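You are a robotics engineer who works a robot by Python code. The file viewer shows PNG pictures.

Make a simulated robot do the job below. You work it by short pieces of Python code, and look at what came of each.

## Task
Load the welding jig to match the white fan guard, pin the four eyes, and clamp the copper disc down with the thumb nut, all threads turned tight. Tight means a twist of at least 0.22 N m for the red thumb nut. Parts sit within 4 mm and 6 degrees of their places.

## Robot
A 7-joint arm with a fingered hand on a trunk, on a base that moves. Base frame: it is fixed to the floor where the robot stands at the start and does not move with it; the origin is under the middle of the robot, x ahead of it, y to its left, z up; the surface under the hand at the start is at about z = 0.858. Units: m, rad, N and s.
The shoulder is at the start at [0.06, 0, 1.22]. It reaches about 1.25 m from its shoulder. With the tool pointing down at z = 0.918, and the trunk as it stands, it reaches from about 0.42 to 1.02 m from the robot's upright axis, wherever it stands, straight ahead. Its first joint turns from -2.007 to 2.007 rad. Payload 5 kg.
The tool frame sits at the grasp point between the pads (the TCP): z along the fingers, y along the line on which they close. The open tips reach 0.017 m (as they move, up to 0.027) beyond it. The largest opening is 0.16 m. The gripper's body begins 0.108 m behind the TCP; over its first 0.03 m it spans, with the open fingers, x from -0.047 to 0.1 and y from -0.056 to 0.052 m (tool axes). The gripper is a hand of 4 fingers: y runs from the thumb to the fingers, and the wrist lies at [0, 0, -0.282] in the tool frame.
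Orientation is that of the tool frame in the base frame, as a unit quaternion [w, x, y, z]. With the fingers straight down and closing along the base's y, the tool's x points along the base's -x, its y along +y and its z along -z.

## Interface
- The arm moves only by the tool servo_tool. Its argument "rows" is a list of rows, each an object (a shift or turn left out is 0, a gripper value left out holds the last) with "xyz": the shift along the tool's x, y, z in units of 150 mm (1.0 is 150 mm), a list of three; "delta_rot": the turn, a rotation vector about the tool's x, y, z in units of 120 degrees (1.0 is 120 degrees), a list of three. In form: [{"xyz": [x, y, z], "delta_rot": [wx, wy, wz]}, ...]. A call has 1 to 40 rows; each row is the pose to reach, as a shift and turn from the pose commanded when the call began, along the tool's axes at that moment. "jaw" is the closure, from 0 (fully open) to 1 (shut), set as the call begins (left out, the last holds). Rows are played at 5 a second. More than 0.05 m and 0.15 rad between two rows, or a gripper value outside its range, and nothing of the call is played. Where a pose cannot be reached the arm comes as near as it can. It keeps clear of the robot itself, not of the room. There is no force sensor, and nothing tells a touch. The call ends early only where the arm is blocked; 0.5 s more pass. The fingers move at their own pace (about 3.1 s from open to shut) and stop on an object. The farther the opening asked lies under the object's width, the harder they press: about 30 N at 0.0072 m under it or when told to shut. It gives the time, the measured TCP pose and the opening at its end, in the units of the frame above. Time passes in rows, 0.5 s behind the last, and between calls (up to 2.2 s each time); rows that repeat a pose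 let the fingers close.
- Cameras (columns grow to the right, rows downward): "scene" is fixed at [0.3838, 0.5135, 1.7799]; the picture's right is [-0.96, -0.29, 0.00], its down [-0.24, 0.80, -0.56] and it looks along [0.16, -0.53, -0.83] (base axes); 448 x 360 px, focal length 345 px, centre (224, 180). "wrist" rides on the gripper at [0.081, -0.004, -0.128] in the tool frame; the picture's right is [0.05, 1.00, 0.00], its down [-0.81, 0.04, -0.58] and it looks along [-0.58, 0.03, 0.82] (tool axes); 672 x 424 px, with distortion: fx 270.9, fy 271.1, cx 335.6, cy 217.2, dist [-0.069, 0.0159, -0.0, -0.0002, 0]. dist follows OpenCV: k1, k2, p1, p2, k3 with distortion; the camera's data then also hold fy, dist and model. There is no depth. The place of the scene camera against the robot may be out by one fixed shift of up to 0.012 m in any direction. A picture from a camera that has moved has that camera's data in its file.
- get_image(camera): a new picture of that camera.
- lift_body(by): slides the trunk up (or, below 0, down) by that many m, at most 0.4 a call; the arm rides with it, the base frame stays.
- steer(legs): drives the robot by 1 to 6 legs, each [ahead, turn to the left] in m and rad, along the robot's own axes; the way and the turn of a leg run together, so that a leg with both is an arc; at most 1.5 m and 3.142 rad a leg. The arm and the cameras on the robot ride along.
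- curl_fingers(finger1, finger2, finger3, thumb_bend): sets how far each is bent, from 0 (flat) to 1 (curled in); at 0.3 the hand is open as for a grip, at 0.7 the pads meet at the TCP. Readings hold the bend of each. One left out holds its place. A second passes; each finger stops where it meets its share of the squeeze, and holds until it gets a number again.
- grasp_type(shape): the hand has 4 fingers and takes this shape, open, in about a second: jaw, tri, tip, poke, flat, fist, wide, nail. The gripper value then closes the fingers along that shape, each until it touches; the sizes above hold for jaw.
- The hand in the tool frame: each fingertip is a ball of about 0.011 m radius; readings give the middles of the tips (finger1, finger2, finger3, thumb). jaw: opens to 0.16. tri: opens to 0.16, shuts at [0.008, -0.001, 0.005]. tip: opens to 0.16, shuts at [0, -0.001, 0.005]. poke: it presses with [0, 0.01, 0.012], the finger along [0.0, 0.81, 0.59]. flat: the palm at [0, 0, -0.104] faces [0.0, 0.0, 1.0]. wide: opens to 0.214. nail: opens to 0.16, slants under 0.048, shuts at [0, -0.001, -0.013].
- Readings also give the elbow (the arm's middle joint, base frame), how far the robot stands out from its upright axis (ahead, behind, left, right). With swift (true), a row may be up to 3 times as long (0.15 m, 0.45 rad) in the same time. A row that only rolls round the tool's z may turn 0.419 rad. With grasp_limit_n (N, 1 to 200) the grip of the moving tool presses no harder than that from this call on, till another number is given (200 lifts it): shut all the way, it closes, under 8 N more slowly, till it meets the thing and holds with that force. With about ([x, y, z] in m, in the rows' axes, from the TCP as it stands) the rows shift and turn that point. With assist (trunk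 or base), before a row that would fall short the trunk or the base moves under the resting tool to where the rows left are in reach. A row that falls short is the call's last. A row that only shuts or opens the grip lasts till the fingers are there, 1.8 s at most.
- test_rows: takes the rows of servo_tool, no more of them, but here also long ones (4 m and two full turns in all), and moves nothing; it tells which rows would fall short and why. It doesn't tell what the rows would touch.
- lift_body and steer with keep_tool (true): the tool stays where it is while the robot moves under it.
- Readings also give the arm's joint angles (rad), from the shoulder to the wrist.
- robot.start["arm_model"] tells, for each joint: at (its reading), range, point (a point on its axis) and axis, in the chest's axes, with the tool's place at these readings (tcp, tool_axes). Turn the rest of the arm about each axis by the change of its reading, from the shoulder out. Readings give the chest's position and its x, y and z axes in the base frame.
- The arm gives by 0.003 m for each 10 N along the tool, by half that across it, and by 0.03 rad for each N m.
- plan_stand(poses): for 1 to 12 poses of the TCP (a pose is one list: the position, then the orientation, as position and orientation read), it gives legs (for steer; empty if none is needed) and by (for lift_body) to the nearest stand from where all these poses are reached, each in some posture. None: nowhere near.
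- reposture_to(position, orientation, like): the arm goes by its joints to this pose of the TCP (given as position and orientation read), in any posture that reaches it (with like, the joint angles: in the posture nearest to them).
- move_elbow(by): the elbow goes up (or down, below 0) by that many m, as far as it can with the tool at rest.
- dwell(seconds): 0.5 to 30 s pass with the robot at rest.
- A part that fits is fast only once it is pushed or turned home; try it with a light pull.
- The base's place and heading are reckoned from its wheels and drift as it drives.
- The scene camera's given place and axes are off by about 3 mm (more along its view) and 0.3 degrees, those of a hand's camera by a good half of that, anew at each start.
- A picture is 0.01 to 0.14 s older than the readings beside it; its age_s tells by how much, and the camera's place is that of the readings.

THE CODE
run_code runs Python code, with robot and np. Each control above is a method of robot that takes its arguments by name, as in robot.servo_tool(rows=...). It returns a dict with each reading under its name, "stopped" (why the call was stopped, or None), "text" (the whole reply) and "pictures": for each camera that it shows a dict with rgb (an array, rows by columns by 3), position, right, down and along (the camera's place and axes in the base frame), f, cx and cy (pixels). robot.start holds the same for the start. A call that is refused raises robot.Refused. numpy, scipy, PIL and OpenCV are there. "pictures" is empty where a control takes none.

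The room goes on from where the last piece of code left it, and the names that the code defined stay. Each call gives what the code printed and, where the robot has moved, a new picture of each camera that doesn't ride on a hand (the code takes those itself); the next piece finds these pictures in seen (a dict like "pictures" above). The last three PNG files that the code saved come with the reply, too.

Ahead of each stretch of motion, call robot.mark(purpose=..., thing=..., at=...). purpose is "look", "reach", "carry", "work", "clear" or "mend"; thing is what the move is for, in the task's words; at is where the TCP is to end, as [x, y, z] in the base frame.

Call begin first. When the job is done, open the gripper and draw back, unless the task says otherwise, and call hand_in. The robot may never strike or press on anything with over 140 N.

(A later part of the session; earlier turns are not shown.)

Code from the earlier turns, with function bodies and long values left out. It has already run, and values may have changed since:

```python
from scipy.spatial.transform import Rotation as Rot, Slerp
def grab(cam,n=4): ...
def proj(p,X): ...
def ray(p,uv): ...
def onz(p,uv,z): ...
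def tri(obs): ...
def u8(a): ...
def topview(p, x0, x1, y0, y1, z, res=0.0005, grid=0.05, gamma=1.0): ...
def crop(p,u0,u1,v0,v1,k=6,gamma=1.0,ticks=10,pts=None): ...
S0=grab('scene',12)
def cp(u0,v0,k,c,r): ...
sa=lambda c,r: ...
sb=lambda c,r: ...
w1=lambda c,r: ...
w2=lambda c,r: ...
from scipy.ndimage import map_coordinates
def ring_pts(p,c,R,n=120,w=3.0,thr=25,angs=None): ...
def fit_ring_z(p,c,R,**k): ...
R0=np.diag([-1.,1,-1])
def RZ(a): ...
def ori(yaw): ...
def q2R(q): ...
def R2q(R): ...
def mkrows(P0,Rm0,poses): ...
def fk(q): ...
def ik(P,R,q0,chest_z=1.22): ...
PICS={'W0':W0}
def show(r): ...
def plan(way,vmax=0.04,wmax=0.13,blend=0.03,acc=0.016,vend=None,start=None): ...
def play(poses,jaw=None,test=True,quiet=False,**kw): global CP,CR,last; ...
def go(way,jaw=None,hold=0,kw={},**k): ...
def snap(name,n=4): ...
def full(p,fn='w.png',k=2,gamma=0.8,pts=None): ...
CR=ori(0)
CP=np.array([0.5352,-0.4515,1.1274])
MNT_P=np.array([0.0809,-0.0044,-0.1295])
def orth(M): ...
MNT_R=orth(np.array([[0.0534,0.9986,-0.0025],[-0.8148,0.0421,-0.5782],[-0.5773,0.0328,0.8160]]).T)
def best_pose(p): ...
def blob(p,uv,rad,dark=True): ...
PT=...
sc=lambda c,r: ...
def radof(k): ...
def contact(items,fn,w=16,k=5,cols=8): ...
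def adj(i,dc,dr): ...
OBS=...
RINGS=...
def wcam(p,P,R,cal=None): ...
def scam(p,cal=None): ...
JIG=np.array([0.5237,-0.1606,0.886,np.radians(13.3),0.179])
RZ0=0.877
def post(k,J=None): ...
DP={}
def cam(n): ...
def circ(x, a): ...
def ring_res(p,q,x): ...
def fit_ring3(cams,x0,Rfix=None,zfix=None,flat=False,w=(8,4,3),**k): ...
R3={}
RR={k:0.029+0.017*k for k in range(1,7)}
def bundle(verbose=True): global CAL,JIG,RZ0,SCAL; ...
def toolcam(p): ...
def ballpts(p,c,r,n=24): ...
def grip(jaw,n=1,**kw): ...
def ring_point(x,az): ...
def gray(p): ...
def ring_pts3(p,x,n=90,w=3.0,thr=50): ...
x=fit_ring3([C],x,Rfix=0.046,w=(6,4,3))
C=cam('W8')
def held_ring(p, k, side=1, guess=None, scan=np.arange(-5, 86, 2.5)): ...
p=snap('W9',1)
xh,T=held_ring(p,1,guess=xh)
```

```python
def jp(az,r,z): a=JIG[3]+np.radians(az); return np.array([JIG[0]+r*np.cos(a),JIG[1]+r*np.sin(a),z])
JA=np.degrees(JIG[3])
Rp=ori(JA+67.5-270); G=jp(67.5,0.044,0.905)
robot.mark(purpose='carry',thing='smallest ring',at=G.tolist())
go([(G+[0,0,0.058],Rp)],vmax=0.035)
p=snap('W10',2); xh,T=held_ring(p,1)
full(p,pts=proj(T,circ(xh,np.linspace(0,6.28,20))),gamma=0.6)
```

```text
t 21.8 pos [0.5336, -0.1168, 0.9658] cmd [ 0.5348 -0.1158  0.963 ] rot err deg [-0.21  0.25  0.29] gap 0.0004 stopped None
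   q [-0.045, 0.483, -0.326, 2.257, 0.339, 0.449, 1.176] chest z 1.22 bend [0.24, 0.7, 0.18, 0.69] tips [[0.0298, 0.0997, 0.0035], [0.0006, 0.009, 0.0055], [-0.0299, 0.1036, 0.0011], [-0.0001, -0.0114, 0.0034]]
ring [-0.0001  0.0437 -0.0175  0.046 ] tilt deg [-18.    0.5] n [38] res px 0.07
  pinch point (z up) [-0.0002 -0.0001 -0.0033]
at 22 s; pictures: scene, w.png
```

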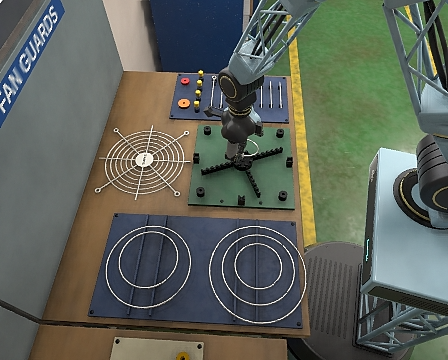

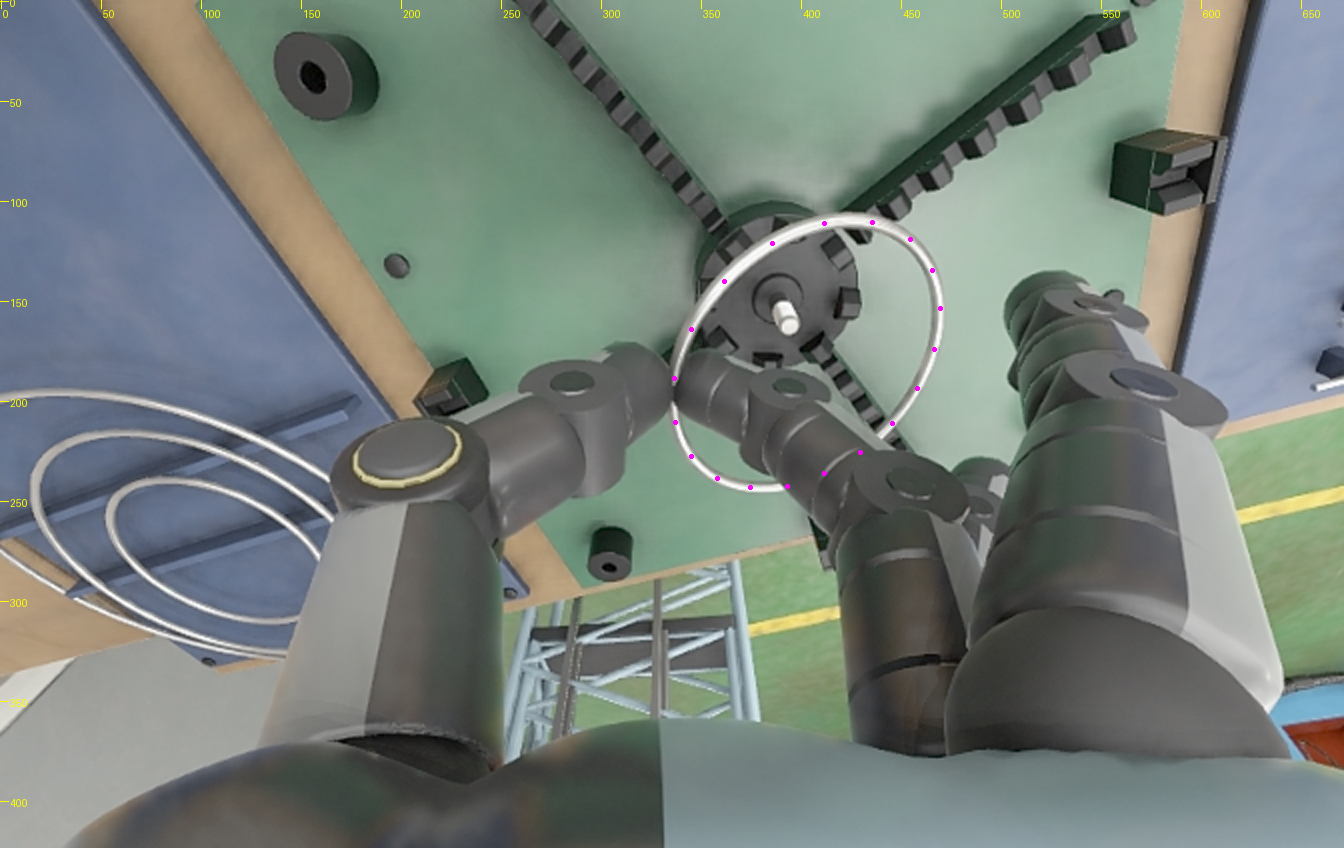

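```python
def addobs(n,keys,fn='a.png'):
    C=cam(n); new=[]
    for k in keys:
        d=(np.array(PT[k])-C['position'])@C['along']; u0=proj(C,PT[k]); uv=blob(C,u0,max(2.0,radof(k)*C['f']/d)); new.append((n,k,uv)); print(k,(uv-u0).round(2))
    OBS[:]=[o for o in OBS if not (o[0]==n and o[1] in keys)]+new
    contact([('%s %s'%(n,k),C,uv) for n,k,uv in new],fn,w=20,k=5,cols=max(len(new),1))
addobs('W10',['post_fl','post_nl','scr2'])
bundle(False); SC0=scam(S0); JA=np.degrees(JIG[3])
C=cam('W10'); C1=cam('W1'); C0=cam('W0')
crop(C,335,625,0,200,k=5,gamma=0.5).save('b.png')
```

```text
post_fl [-1.2   1.55]
post_nl [-0.64  1.3 ]
scr2 [-0.91  1.24]
CAL [-2.41 -0.57  0.27  0.55  1.59  0.95] sd [0.37 0.36 1.49 1.09 1.01 1.06]
SCAL [ 5.86  0.02  6.46 -5.34 -0.17  7.51]
JIG [ 0.5274 -0.1588  0.8832  0.2287  0.18  ] 13.1 sd [0.3  0.32 1.55 1.17 0.21 1.53] ring z 0.876
[]
at 22 s; pictures: a.png, b.png
```

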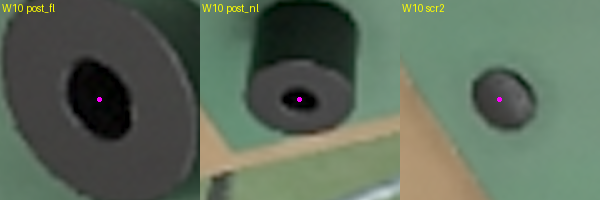

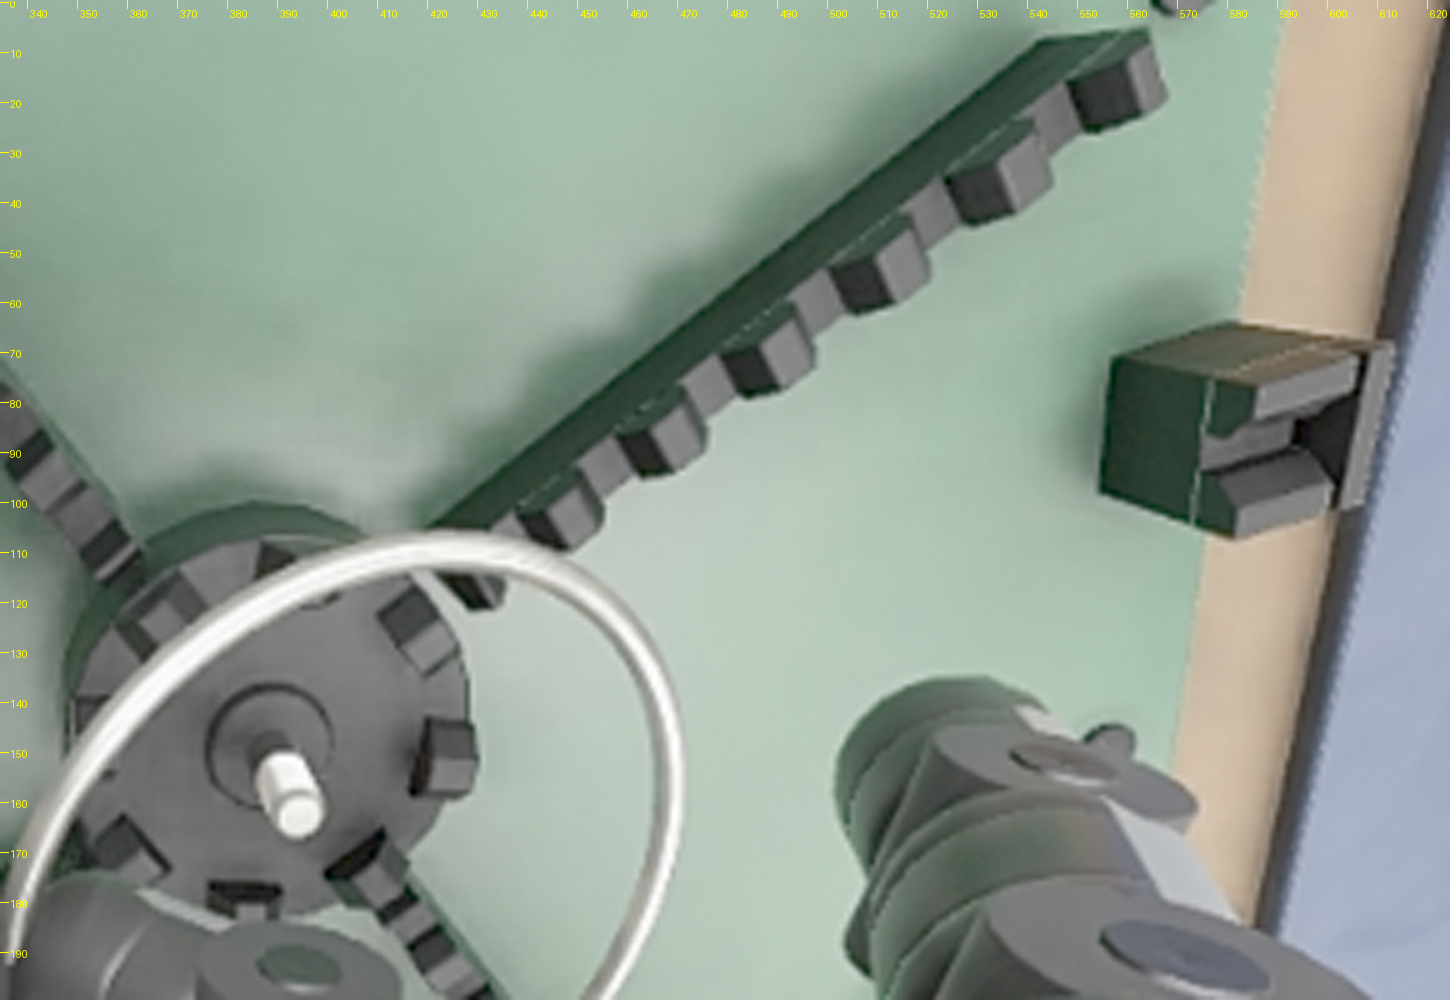

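```python
print(best_pose(PICS['W10'])[2],DP['W10'])
def tojig(X,az=0):
    d=RZ(-JA-az)@(np.array(X)-[JIG[0],JIG[1],0]); return d.round(4)
def onplane(C,uv,az,off=0):
    n=RZ(JA+az)@[0,1,0]; d=ray(C,uv); t=((np.array([JIG[0],JIG[1],0])+off*n-C['position'])@n)/(d@n); return tojig(C['position']+t*d,az)
b=lambda c,r:cp(335,0,5,c,r); a1=lambda c,r:cp(200,70,7,c,r); b1=lambda c,r:cp(65,30,7,c,r)
print('tooth tops',[onplane(C,b(*u),-67.5) for u in [(1146,80),(1022,172),(900,262),(786,352),(680,432)]])
print('floors',[onplane(C,b(*u),-67.5) for u in [(1050,118),(930,210),(817,298),(706,382),(603,461)]])
print('tooth tops W1',[onplane(C1,a1(*u),22.5) for u in [(694,384),(809,388),(922,392),(1035,397),(1150,401)]])
print('floors W1',[onplane(C1,a1(*u),22.5) for u in [(641,367),(757,371),(868,375),(980,380),(1093,384),(1205,389)]])
for nm,o in {'stud':[(C,b(299,815)),(C1,a1(278,424)),(C0,w2(762,588))],'boss':[(C,b(269,745)),(C1,a1(329,369))],'hubtooth-112':[(C,b(452,770)),(C1,a1(349,562))],'hubtooth-67':[(C,b(429,646)),(C1,a1(461,515))]}.items():
    X,r=tri(o); print(nm,tojig(X),r)
print('V floor',onplane(C,b(1247,443),-90),onplane(C,b(1203,453),-90),'wall top',onplane(C,b(1365,427),-90),'wall foot',onplane(C,b(1293,433),-90))
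print('V tops',[tojig(onz(C,b(*u),z),-90) for u in [(1255,418),(1255,386),(1238,500),(1234,538)] for z in (0.889,0.891)])
print('plate',onplane(C,b(1105,425),-90))
```

```text
(array([ 0.5336, -0.1168,  0.9658]), array([ 0.53347938, -0.11580294,  0.96331056]), array([ 0.53388509, -0.11556227,  0.96368038])) [ 1.78460512e-04 -1.39268298e-04 -4.64531269e-04 -2.91367647e-04
 -5.83068143e-04 -1.49063863e-06]
tooth tops [array([ 0.1385, -0.    ,  0.8881]), array([ 0.1228, -0.    ,  0.8872]), array([0.1064, 0.    , 0.8862]), array([0.0891, 0.    , 0.8868]), array([ 0.0727, -0.    ,  0.8863])]
floors [array([ 0.1323, -0.    ,  0.8785]), array([0.1155, 0.    , 0.8782]), array([ 0.0984, -0.    ,  0.8783]), array([0.0811, 0.    , 0.8776]), array([0.064 , 0.    , 0.8773])]
tooth tops W1 [array([0.0545, 0.    , 0.8874]), array([0.0715, 0.    , 0.8873]), array([0.0883, 0.    , 0.887 ]), array([0.1052, 0.    , 0.8871]), array([0.1225, 0.    , 0.8865])]
floors W1 [array([0.0455, 0.    , 0.8797]), array([ 0.0632, -0.    ,  0.8796]), array([ 0.08  , -0.    ,  0.8794]), array([ 0.0971, -0.    ,  0.8796]), array([ 0.1144, -0.    ,  0.8791]), array([0.1316, 0.    , 0.8789])]
stud [-2.000e-04  2.000e-04  9.122e-01] [array([-0.02,  0.53]), array([ 0.06, -0.16]), array([-0.32,  0.26])]
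boss [-3.000e-04 -4.000e-04  8.845e-01] [array([0.28, 0.21]), array([ 0.25, -0.09])]
hubtooth-112 [ 0.0122 -0.0141  0.9269] [array([-8.89, -4.4 ]), array([-5.54,  3.7 ])]
hubtooth-67 [ 0.0198 -0.0171  0.8978] [array([-12.27,  -5.49]), array([-7.56,  5.06])]
V floor [ 0.1502 -0.      0.8855] [ 0.1448 -0.      0.8842] wall top [0.1612 0.     0.8924] wall foot [ 0.1556 -0.      0.887 ]
V tops [array([0.148 , 0.0049, 0.889 ]), array([0.1464, 0.0057, 0.891 ]), array([0.1472, 0.0095, 0.889 ]), array([0.1456, 0.0103, 0.891 ]), array([ 0.1474, -0.0068,  0.889 ]), array([ 0.1458, -0.0058,  0.891 ]), array([ 0.1477, -0.0126,  0.889 ]), array([ 0.1461, -0.0116,  0.891 ])]
plate [0.1452 0.     0.8618]
at 22 s; pictures: none, as the robot has not moved
```

```python
def best_pose(p):
    rd=p['rd']; Rm=q2R(rd['orientation']); Pm=np.array(rd['position'])
    Rc=orth(np.array([p['right'],p['down'],p['along']]).T)@MNT_R.T
    a,b,_=fk(rd['joint angles']); a=a+rd['chest position']+[0.0006,-0.0002,0]
    R=Rot.from_matrix(np.array([Rm,Rc])).mean().as_matrix()
    Pc=p['position']-R@MNT_P
    E=[Pm,Pc,a]+([p['cmd'][0]] if 'cmd' in p else [])
    E=np.sort(np.array(E),0); P=E[1:-1].mean(0)
    return P,R,(Pm,Pc,a)
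DP.clear(); bundle(False); SC0=scam(S0); JA=np.degrees(JIG[3]); C=cam('W10'); C1=cam('W1')
print({n:(d*1e3).round(1).tolist() for n,d in DP.items()})
ht=[onplane(C,b(452,770),-112.5),onplane(C1,a1(515,393),22.5),onplane(C1,a1(461,515),-22.5),onplane(C1,a1(349,562),-67.5),onplane(C1,a1(292,177),112.5)]
print(ht)
X,r=tri([(C,b(452,770)),(C1,a1(216,505))]); print(tojig(X,-112.5),r)
X,r=tri([(C,b(429,646)),(C1,a1(349,562))]); print(tojig(X,-67.5),r)
```

```text
CAL [-2.26 -0.39  0.25 -0.02  1.3   0.7 ] sd [0.35 0.34 1.49 1.07 0.99 1.03]
SCAL [ 5.81  0.47  5.7  -4.72 -0.27  7.56]
JIG [ 0.5276 -0.1586  0.8831  0.2284  0.18  ] 13.09 sd [0.28 0.31 1.54 1.12 0.2  1.52] ring z 0.8759
[]
{'W0': [-0.1, -0.2, -0.1, -0.1, 0.0, -1.6], 'W1': [0.1, 0.5, -0.1, 0.2, -0.3, 1.4], 'W10': [-0.0, -0.2, -0.1, -0.1, -0.1, 0.3], 'W2': [0.0, -0.2, 0.1, -0.9, -0.5, -0.2], 'W3': [0.1, -0.1, 0.1, 0.9, 0.5, 0.0], 'W5': [-0.1, 0.4, 0.0, 0.1, 0.0, -0.0]}
[array([0.0288, 0.    , 0.8896]), array([ 0.0294, -0.    ,  0.8945]), array([ 0.0272, -0.    ,  0.8931]), array([ 0.0288, -0.    ,  0.8895]), array([ 0.0284, -0.    ,  0.8916])]
[2.82e-02 4.00e-04 8.90e-01] [array([-0.46, -0.3 ]), array([-0.36,  0.19])]
[2.800e-02 4.000e-04 8.917e-01] [array([-0.29, -0.2 ]), array([-0.22,  0.1 ])]
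at 22 s; pictures: none, as the robot has not moved
```

```python
def world_ring(xh,C):
    M=C['R']@R0.T; n=M@Rot.from_rotvec([xh[4],xh[5],0]).as_matrix()[:,2]; c=C['P']+M@xh[:3]
    ax=np.cross([0,0,1],n); rv=ax/max(np.linalg.norm(ax),1e-9)*np.arccos(n[2]); return np.r_[c,xh[3],rv[:2]]
def at_combs(x):
    P=circ(x,np.linspace(0,2*np.pi,2880)); d=P[:,:2]-JIG[:2]; az=np.degrees(np.arctan2(d[:,1],d[:,0]))-JA; out={}
    for a in (22.5,112.5,-157.5,-67.5):
        i=np.argmin(abs((az-a+180)%360-180)); out[a]=(round(float(np.linalg.norm(d[i])-x[3])*1e3,1),round(float(P[i,2]-0.8813)*1e3,1))
    return out
G=jp(67.5,0.0418,0.9100); Rp=ori(JA+67.5-270)
go([(G+[0,0,0.02],Rp,0.02),(G,Rp,0.008)])
p=snap('W11',2); xh,T=held_ring(p,1); C=cam('W11'); print(at_combs(world_ring(xh,C)))
full(p,pts=proj(C,circ(np.r_[JIG[:2],0.8813,RR[1],0,0],np.linspace(0,6.28,40))),gamma=0.6)
```

```text
t 23.3 pos [0.5332, -0.1178, 0.911] cmd [ 0.5344 -0.1173  0.91  ] rot err deg [-0.24 -0.1  -0.1 ] gap 0.0004 stopped None
   q [0.03, 0.581, -0.244, 2.262, 0.408, 0.335, 1.114] chest z 1.22 bend [0.24, 0.7, 0.18, 0.69] tips [[0.0298, 0.0997, 0.0035], [0.0006, 0.009, 0.0055], [-0.0299, 0.1036, 0.0011], [-0.0001, -0.0114, 0.0034]]
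ring [-0.0004  0.044  -0.0178  0.046 ] tilt deg [-18.2  -0.3] n [43] res px 0.05
  pinch point (z up) [-0.0001  0.0003 -0.0034]
{22.5: (-3.7, 22.1), 112.5: (-2.6, 22.4), -157.5: (1.3, 1.5), -67.5: (0.2, 1.7)}
at 23 s; pictures: scene, w.png
```

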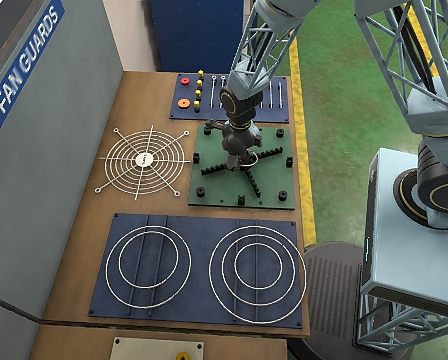

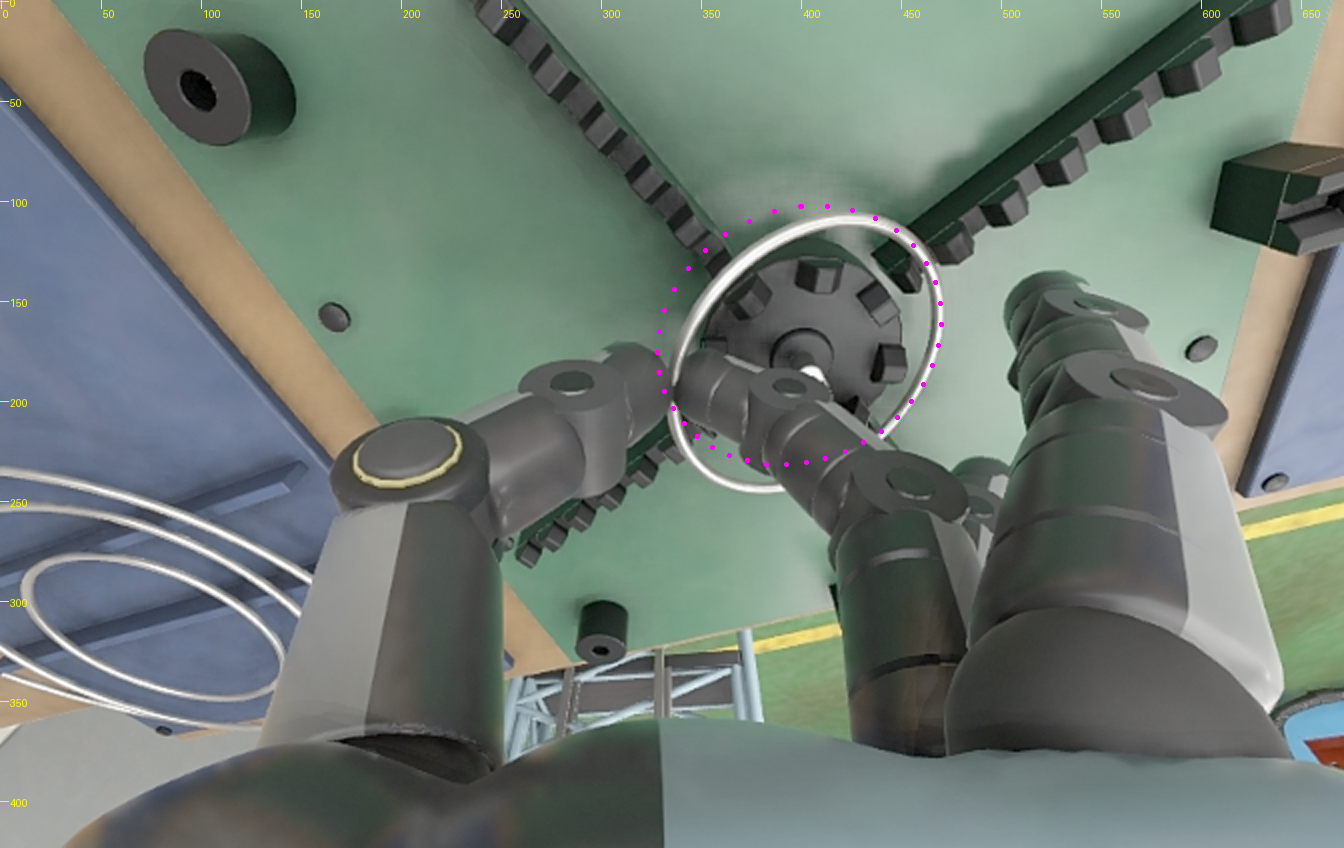

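```python
robot.mark(purpose='clear',thing='smallest ring',at=(G+[0,0,0.03]).tolist())
ps=[(CP+[0,0,0.0],CR)]*3+plan([(CP+[0,0.0,0.035],CR)])
play(ps,jaw=1-0.014/0.16)
p=snap('W12',2); C=cam('W12')
x=fit_ring3([C],np.r_[JIG[:2],0.8813,RR[1],0,0],Rfix=RR[1],w=(5,3)); print(at_combs(x))
full(p,gamma=0.6)
```

```text
t 25.9 pos [0.5346, -0.1199, 0.9455] cmd [ 0.5344 -0.1173  0.945 ] rot err deg [ 0.11 -0.01 -0.1 ] gap 0.0155 stopped None
   q [-0.01, 0.517, -0.293, 2.26, 0.375, 0.41, 1.143] chest z 1.2199 bend [0.02, 0.66, 0.02, 0.65] tips [[0.0296, 0.1232, -0.0125], [-0.0001, 0.0181, 0.0067], [-0.0306, 0.1228, -0.0137], [0.0001, -0.0205, 0.0037]]
ring [ 0.5276 -0.1587  0.8819  0.046 ] tilt deg [-0.1 -0.1] n [40] res px 0.04
{22.5: (-0.1, 0.6), 112.5: (-0.1, 0.5), -157.5: (0.1, 0.6), -67.5: (0.1, 0.7)}
at 26 s; pictures: scene, w.png
```

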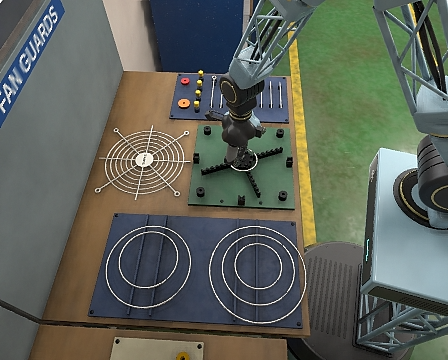

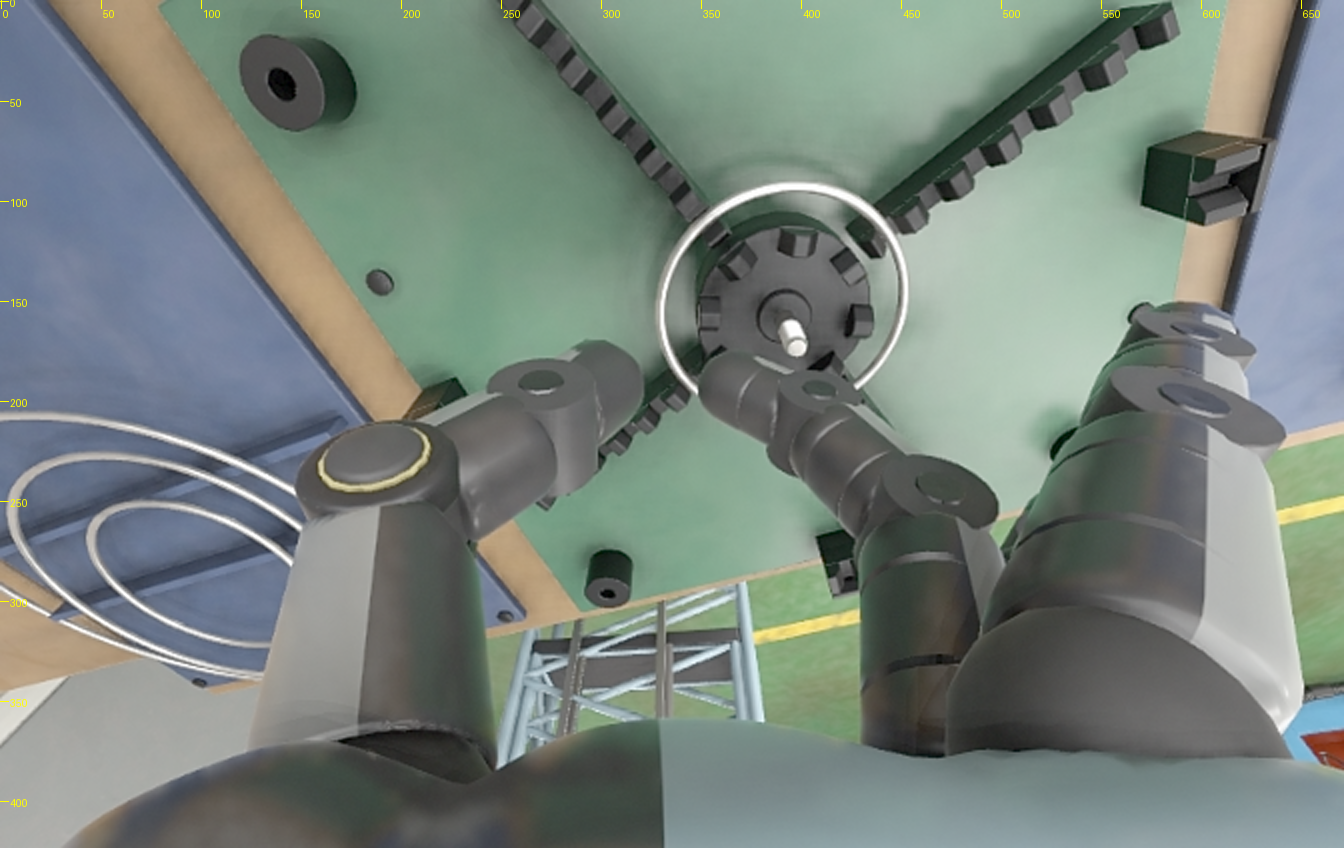

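```python
def tiltR(yaw,t):  # t>0: wrist leans toward the fingers' side (fingers lower than thumb)
    R=ori(yaw); Rt=R@Rot.from_euler('x',t,degrees=True).as_matrix()
    assert t==0 or np.sign(Rt[2,1])==-np.sign(t); return Rt
def ring_grasp(x,az,t,off,zw=0.0045):
    R=tiltR(az-270,t); Wp=ring_point(x,az); return Wp-R@np.array([0,off,zw]),R
R3[2]=np.r_[RINGS[2][:2],RZ0,RR[2],0,0]
G,Rg=ring_grasp(R3[2],166,10,-0.0053); print(G)
way=[(CP+[-0.02,0.07,0.015],Slerp([0,1],Rot.from_matrix([CR,Rg]))(0.2).as_matrix()),(G+[0.035,-0.005,0.055],Rg)]
print(robot.test_rows(rows=mkrows(CP,CR,plan(way+[(G+[0,0,0.025],Rg),(G,Rg)])))['text'])
```

```text
[0.34184835 0.18854652 0.87943105]
every row is in reach
fingertips at the last pose, as now bent (base frame): [[0.469, 0.187, 0.871], [0.358, 0.184, 0.87], [0.454, 0.129, 0.871], [0.321, 0.193, 0.88]]
at 26 s; pictures: scene
```

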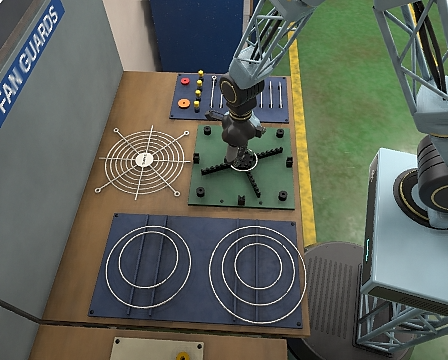

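```python
G,Rg=ring_grasp(R3[2],164,7,-0.0053,0.0048); print(G)
way=[(CP+[-0.02,0.07,0.015],Slerp([0,1],Rot.from_matrix([CR,Rg]))(0.2).as_matrix()),(G+[0.015,-0.005,0.05],Rg)]
t=robot.test_rows(rows=mkrows(CP,CR,plan(way+[(G+[0,0,0.025],Rg),(G,Rg)])))['text']; print(t)
assert 'every row' in t
robot.mark(purpose='reach',thing='second ring',at=G.tolist())
r=robot.grasp_type(shape='jaw'); last=r
go(way,jaw=1-0.0205/0.16,vmax=0.035)
p=snap('W13',2); C=cam('W13'); full(p)
for k in (2,4): 
    g=RINGS[k]; R3[k]=fit_ring3([C],[g[0],g[1],RZ0,RR[k],0,0],Rfix=RR[k],w=(6,3))
```

```text
[0.34221387 0.19051111 0.88003806]
every row is in reach
fingertips at the last pose, as now bent (base frame): [[0.469, 0.185, 0.878], [0.358, 0.185, 0.871], [0.453, 0.127, 0.878], [0.322, 0.196, 0.879]]
t 30.1 pos [0.3562, 0.1857, 0.9295] cmd [0.3572 0.1855 0.93  ] rot err deg [-0.15  0.06  0.05] gap 0.0225 stopped None
   q [-0.365, 0.436, 0.138, 2.527, 0.093, 0.272, 0.681] chest z 1.2199 bend [0.66, 0.66, 0.66, 0.64] tips [[0.0297, 0.0194, 0.0072], [-0.0002, 0.0189, 0.0069], [-0.0306, 0.0188, 0.0058], [0.0002, -0.0216, 0.0032]]
ring [0.3976 0.1745 0.8759 0.063 ] tilt deg [-0.5 -0.2] n [58] res px 0.06
ring [0.3959 0.1814 0.8759 0.097 ] tilt deg [-0.2 -0.2] n [44] res px 0.06
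at 30 s; pictures: scene, w.png
```

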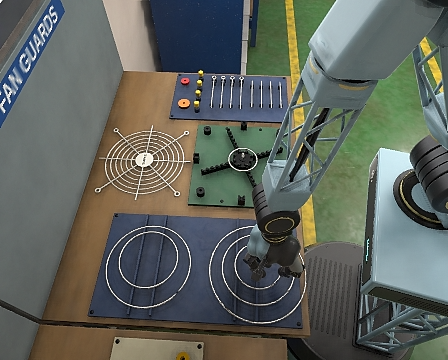

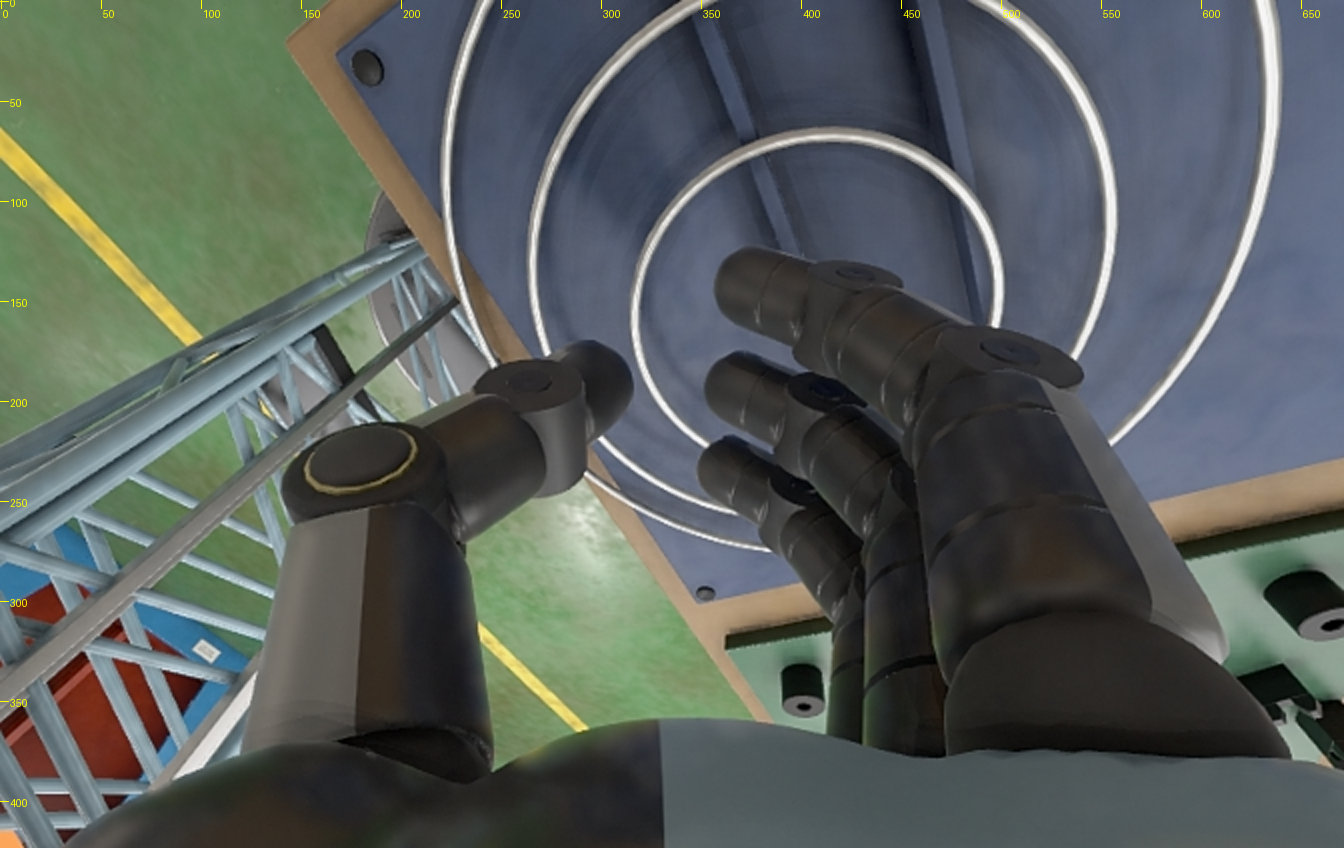

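```python
TX=RZ(JA)@[1,0,0]; TY=RZ(JA)@[0,1,0]
r1=onz(C,np.array([[705,20],[765,185],[788,245]])/2,0.874); r2=onz(C,np.array([[928,30],[965,250]])/2,0.874)
print((r1-R3[2][:3])@TX,(r2-R3[2][:3])@TX)
RAILB=[(r1@TX).mean(),(r2@TX).mean()]
def hand_pts(G,R,yf=0.02,yt=-0.0216,xs=(0.03,0,-0.03)):
    out=[]
    for x in xs:
        a=np.array([x,yf,0.0068]); b_=a+[0,0.0187,-0.0165]; c_=b_+[0,0.018,-0.037]
        out+=[(a+(b_-a)*t,0.0105+0.001*t) for t in np.linspace(0,1,6)]+[(b_+(c_-b_)*t,0.0115) for t in (.25,.5)]
    a=np.array([0,yt,0.004]); b_=a+[0,-0.012,-0.018]
    out+=[(a+(b_-a)*t,0.0125+0.001*t) for t in np.linspace(0,1,6)]
    return np.array([G+R@p for p,_ in out]),np.array([r for _,r in out])
def clear_rail(P,r,x0): return (np.hypot(np.clip(abs(P@TX-x0)-0.003,0,None),np.clip(P[:,2]-0.874,0,None))-r).min()
def clear_ring(P,r,x): return (np.linalg.norm(P[:,None]-circ(x,np.linspace(0,6.283,720))[None],axis=2).min(1)-r-0.002).min()
for az in (164,170,175,180):
    G,Rg=ring_grasp(R3[2],az,7,-0.0053,0.0048); P,r=hand_pts(G,Rg)
    t=robot.test_rows(rows=mkrows(CP,CR,plan([(G+[0,0,0.025],Rg),(G,Rg),(G+[0.01,0,0.04],Rg)])))['text']
    print(az,np.round([clear_rail(P,r,RAILB[0]),clear_ring(P,r,R3[2]),clear_ring(P,r,R3[4]),(P[:,2]-r).min()-0.858],4),t[:90])
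```

```text
[0.00397518 0.00328891 0.0035035 ] [0.05778116 0.05533373]
164 [-0.0021  0.0018  0.0053  0.0019] every row is in reach
fingertips at the last pose, as now bent (base frame): [[0.378, 0.21
170 [0.0002 0.0018 0.0048 0.002 ] every row is in reach
fingertips at the last pose, as now bent (base frame): [[0.374, 0.21
175 [0.0018 0.0018 0.0043 0.002 ] every row is in reach
fingertips at the last pose, as now bent (base frame): [[0.371, 0.20
180 [0.0038 0.0018 0.0038 0.0021] every row is in reach
fingertips at the last pose, as now bent (base frame): [[0.368, 0.20
at 30 s; pictures: scene
```

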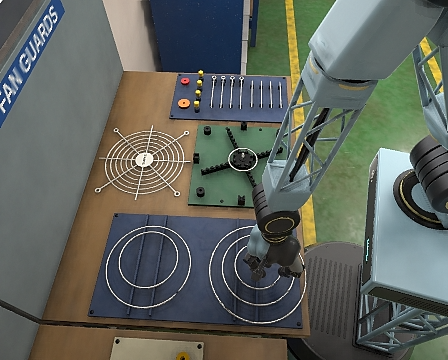

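```python
G,Rg=ring_grasp(R3[2],178,7,-0.0053,0.0048); print(G)
robot.mark(purpose='reach',thing='second ring',at=G.tolist())
go([(G+[0,0,0.024],Rg,0.02),(G,Rg,0.01)],blend=0.01)
p=snap('W14',1); full(p,'a.png'); xh,T=held_ring(p,2,scan=np.arange(-12,10,2.))
grip(1.0,n=2,grasp_limit_n=20)
p=snap('W15',1); full(p,'b.png'); xh,T=held_ring(p,2,scan=np.arange(-20,20,2.))
```

```text
[0.34046404 0.17650911 0.87976438]
t 32.0 pos [0.3401, 0.1763, 0.8799] cmd [0.3405 0.1765 0.8798] rot err deg [-0.13 -0.02 -0.18] gap 0.0199 stopped None
   q [-0.394, 0.567, 0.122, 2.548, -0.026, 0.136, 0.564] chest z 1.22 bend [0.65, 0.65, 0.65, 0.65] tips [[0.0304, 0.0193, 0.0077], [0.0002, 0.0205, 0.0068], [-0.0303, 0.0209, 0.006], [0.0004, -0.0233, 0.0041]]
ring [-0.0001  0.0572  0.0031  0.063 ] tilt deg [ 7.5 -0.6] n [49] res px 0.07
  pinch point (z up) [-0.0002 -0.0053 -0.0051]
t 33.4 pos [0.3404, 0.1765, 0.8796] cmd [0.3405 0.1765 0.8798] rot err deg [-0.13 -0.02 -0.18] gap 0.003 stopped None
   q [-0.394, 0.567, 0.12, 2.548, -0.026, 0.134, 0.564] chest z 1.2199 bend [0.73, 0.71, 0.72, 0.7] tips [[0.0303, 0.0021, 0.0032], [0.0005, 0.009, 0.0047], [-0.0298, 0.0058, 0.0035], [-0.0004, -0.0091, 0.0004]]
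ring [-0.0079  0.0599  0.0124  0.063 ] tilt deg [-1.  -2.7] n [50] res px 0.13
  pinch point (z up) [-0.0004 -0.0027  0.0138]
at 33 s; pictures: scene, a.png, b.png
```

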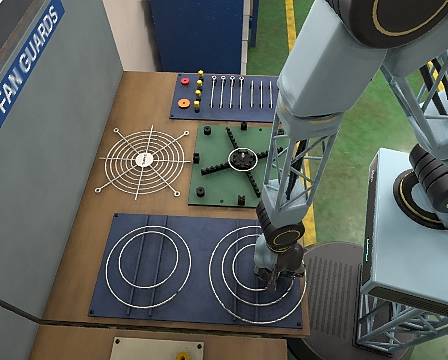

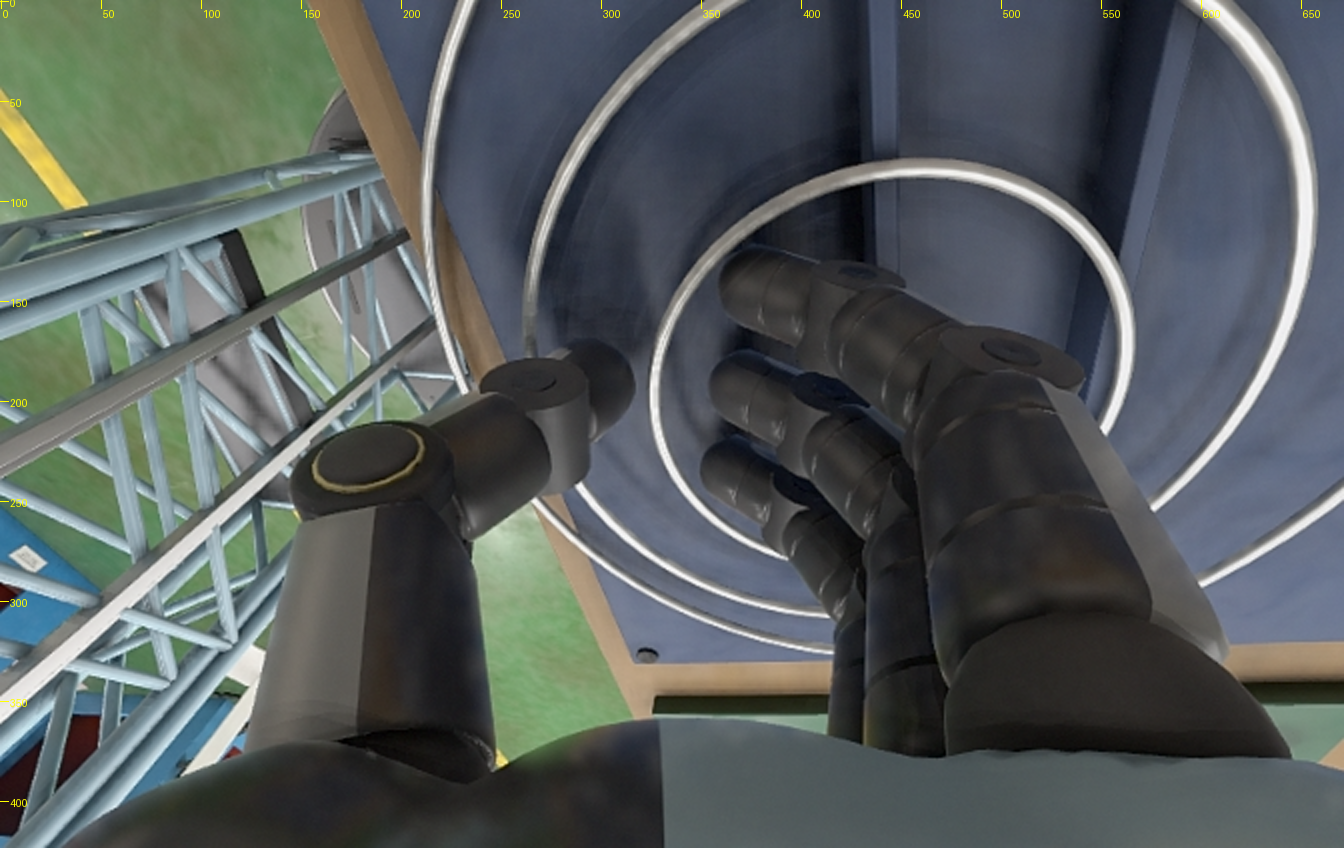

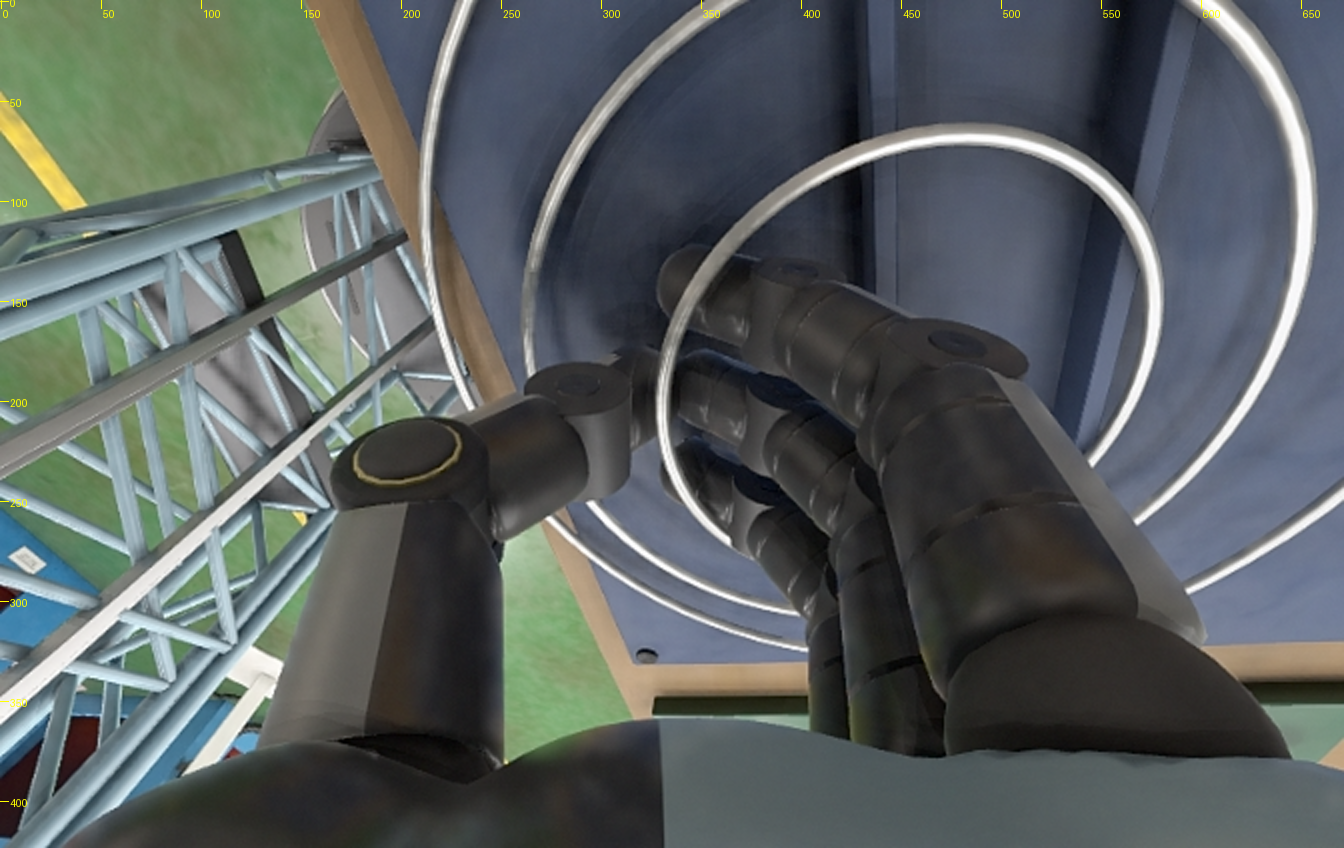

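```python
p=snap('W16',1); full(p,'b.png'); xh,T=held_ring(p,2,scan=np.arange(-20,30,2.)); print(world_ring(xh,cam('W16')).round(4))
crop(T,250,450,100,290,k=6,gamma=0.55).save('a.png')
```

```text
ring [-0.0079  0.0599  0.0124  0.063 ] tilt deg [-1.  -2.7] n [50] res px 0.12
  pinch point (z up) [-0.0004 -0.0027  0.0139]
[ 0.4016  0.1821  0.8848  0.063  -0.0431  0.1423]
at 33 s; pictures: b.png, a.png
```

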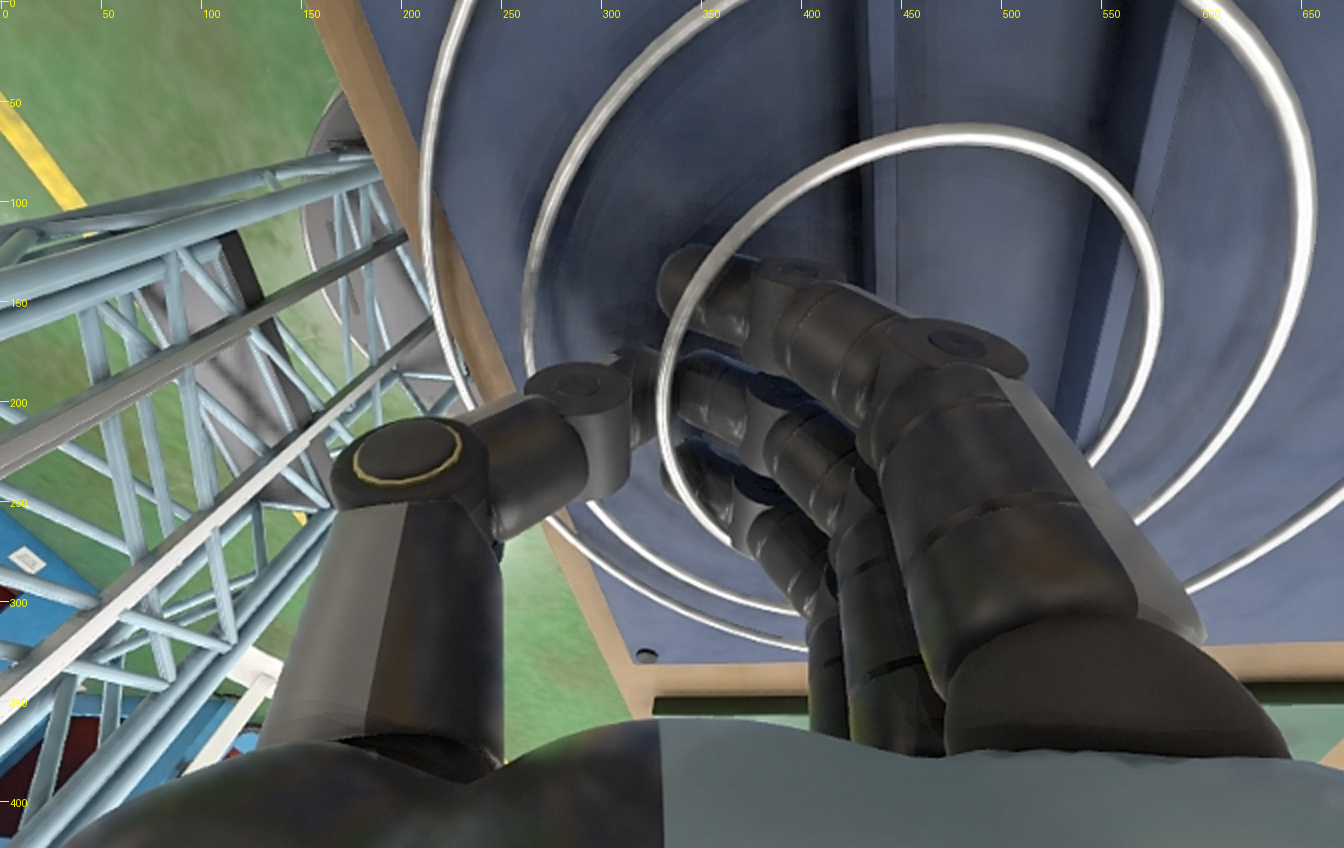

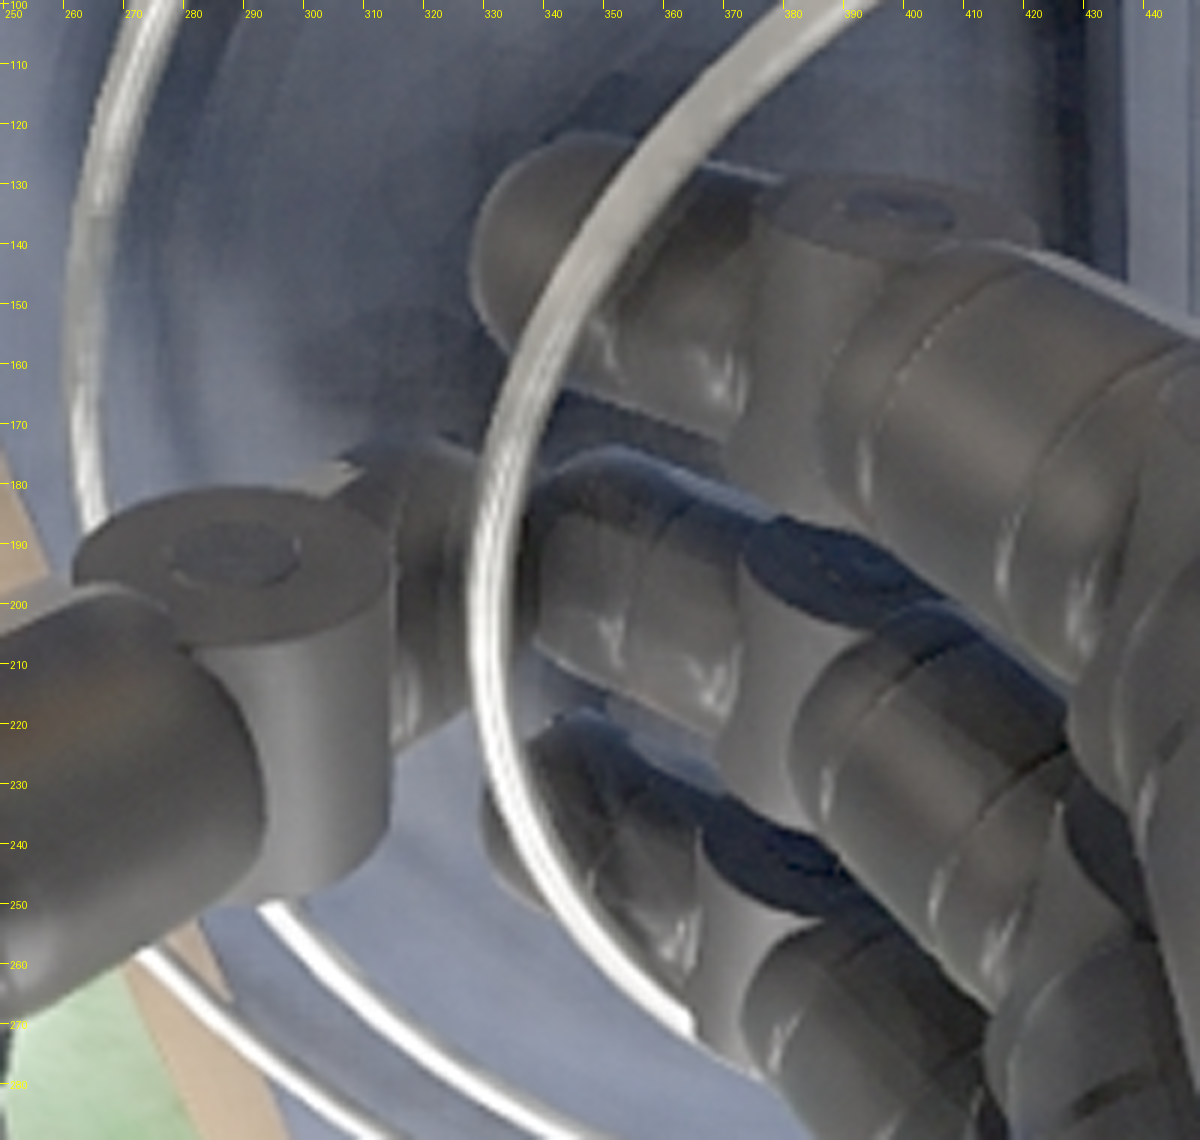

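```python
def interpR(Ra,Rb,t): return Slerp([0,1],Rot.from_matrix([Ra,Rb]))(float(np.clip(t,0,1))).as_matrix()
def lift_arc(L,th0,Rend,v=0.025,th1=86):
    u=CR[:,1].copy(); u[2]=0; u/=np.linalg.norm(u); t0=np.radians(th0); P0=CP.copy(); way=[]
    ths=np.linspace(th0,th1,9)[1:]
    for i,t in enumerate(np.radians(ths)):
        way.append((P0+u*L*(np.cos(t0)-np.cos(t))*0.97+[0,0,L*(np.sin(t)-np.sin(t0))+0.012*(i/7)**2],interpR(CR,Rend,(i+1)/8),v))
    return way
yaw=-92; way=lift_arc(0.12,8,ori(yaw))
Rp=ori(JA+22.5-90); H=jp(22.5,RR[2],1.032)
way+=[(way[-1][0]+[0.015,-0.01,0.045],ori(yaw+3),0.025),(H,Rp,0.035)]
robot.mark(purpose='carry',thing='second ring',at=jp(202.5,RR[2],0.905).tolist())
go(way,acc=0.008,vmax=0.035)
p=snap('W17',1); full(p,gamma=0.6)
S=scam(grab('scene',1)); crop(S,170,290,80,200,k=8,gamma=0.7).save('a.png')
```

```text
t 38.3 pos [0.5791, -0.1221, 1.0324] cmd [ 0.5788 -0.1219  1.032 ] rot err deg [-0.36  0.06  0.16] gap 0.0 stopped None
   q [0.332, 0.394, 0.119, 2.133, -0.089, 0.618, -0.773] chest z 1.2199 bend [0.74, 0.69, 0.74, 0.7] tips [[0.0301, -0.0011, 0.0034], [0.0004, 0.0116, 0.0079], [-0.0295, 0.0005, 0.0028], [0.0001, -0.0056, 0.0015]]
at 38 s; pictures: scene, w.png, a.png
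```

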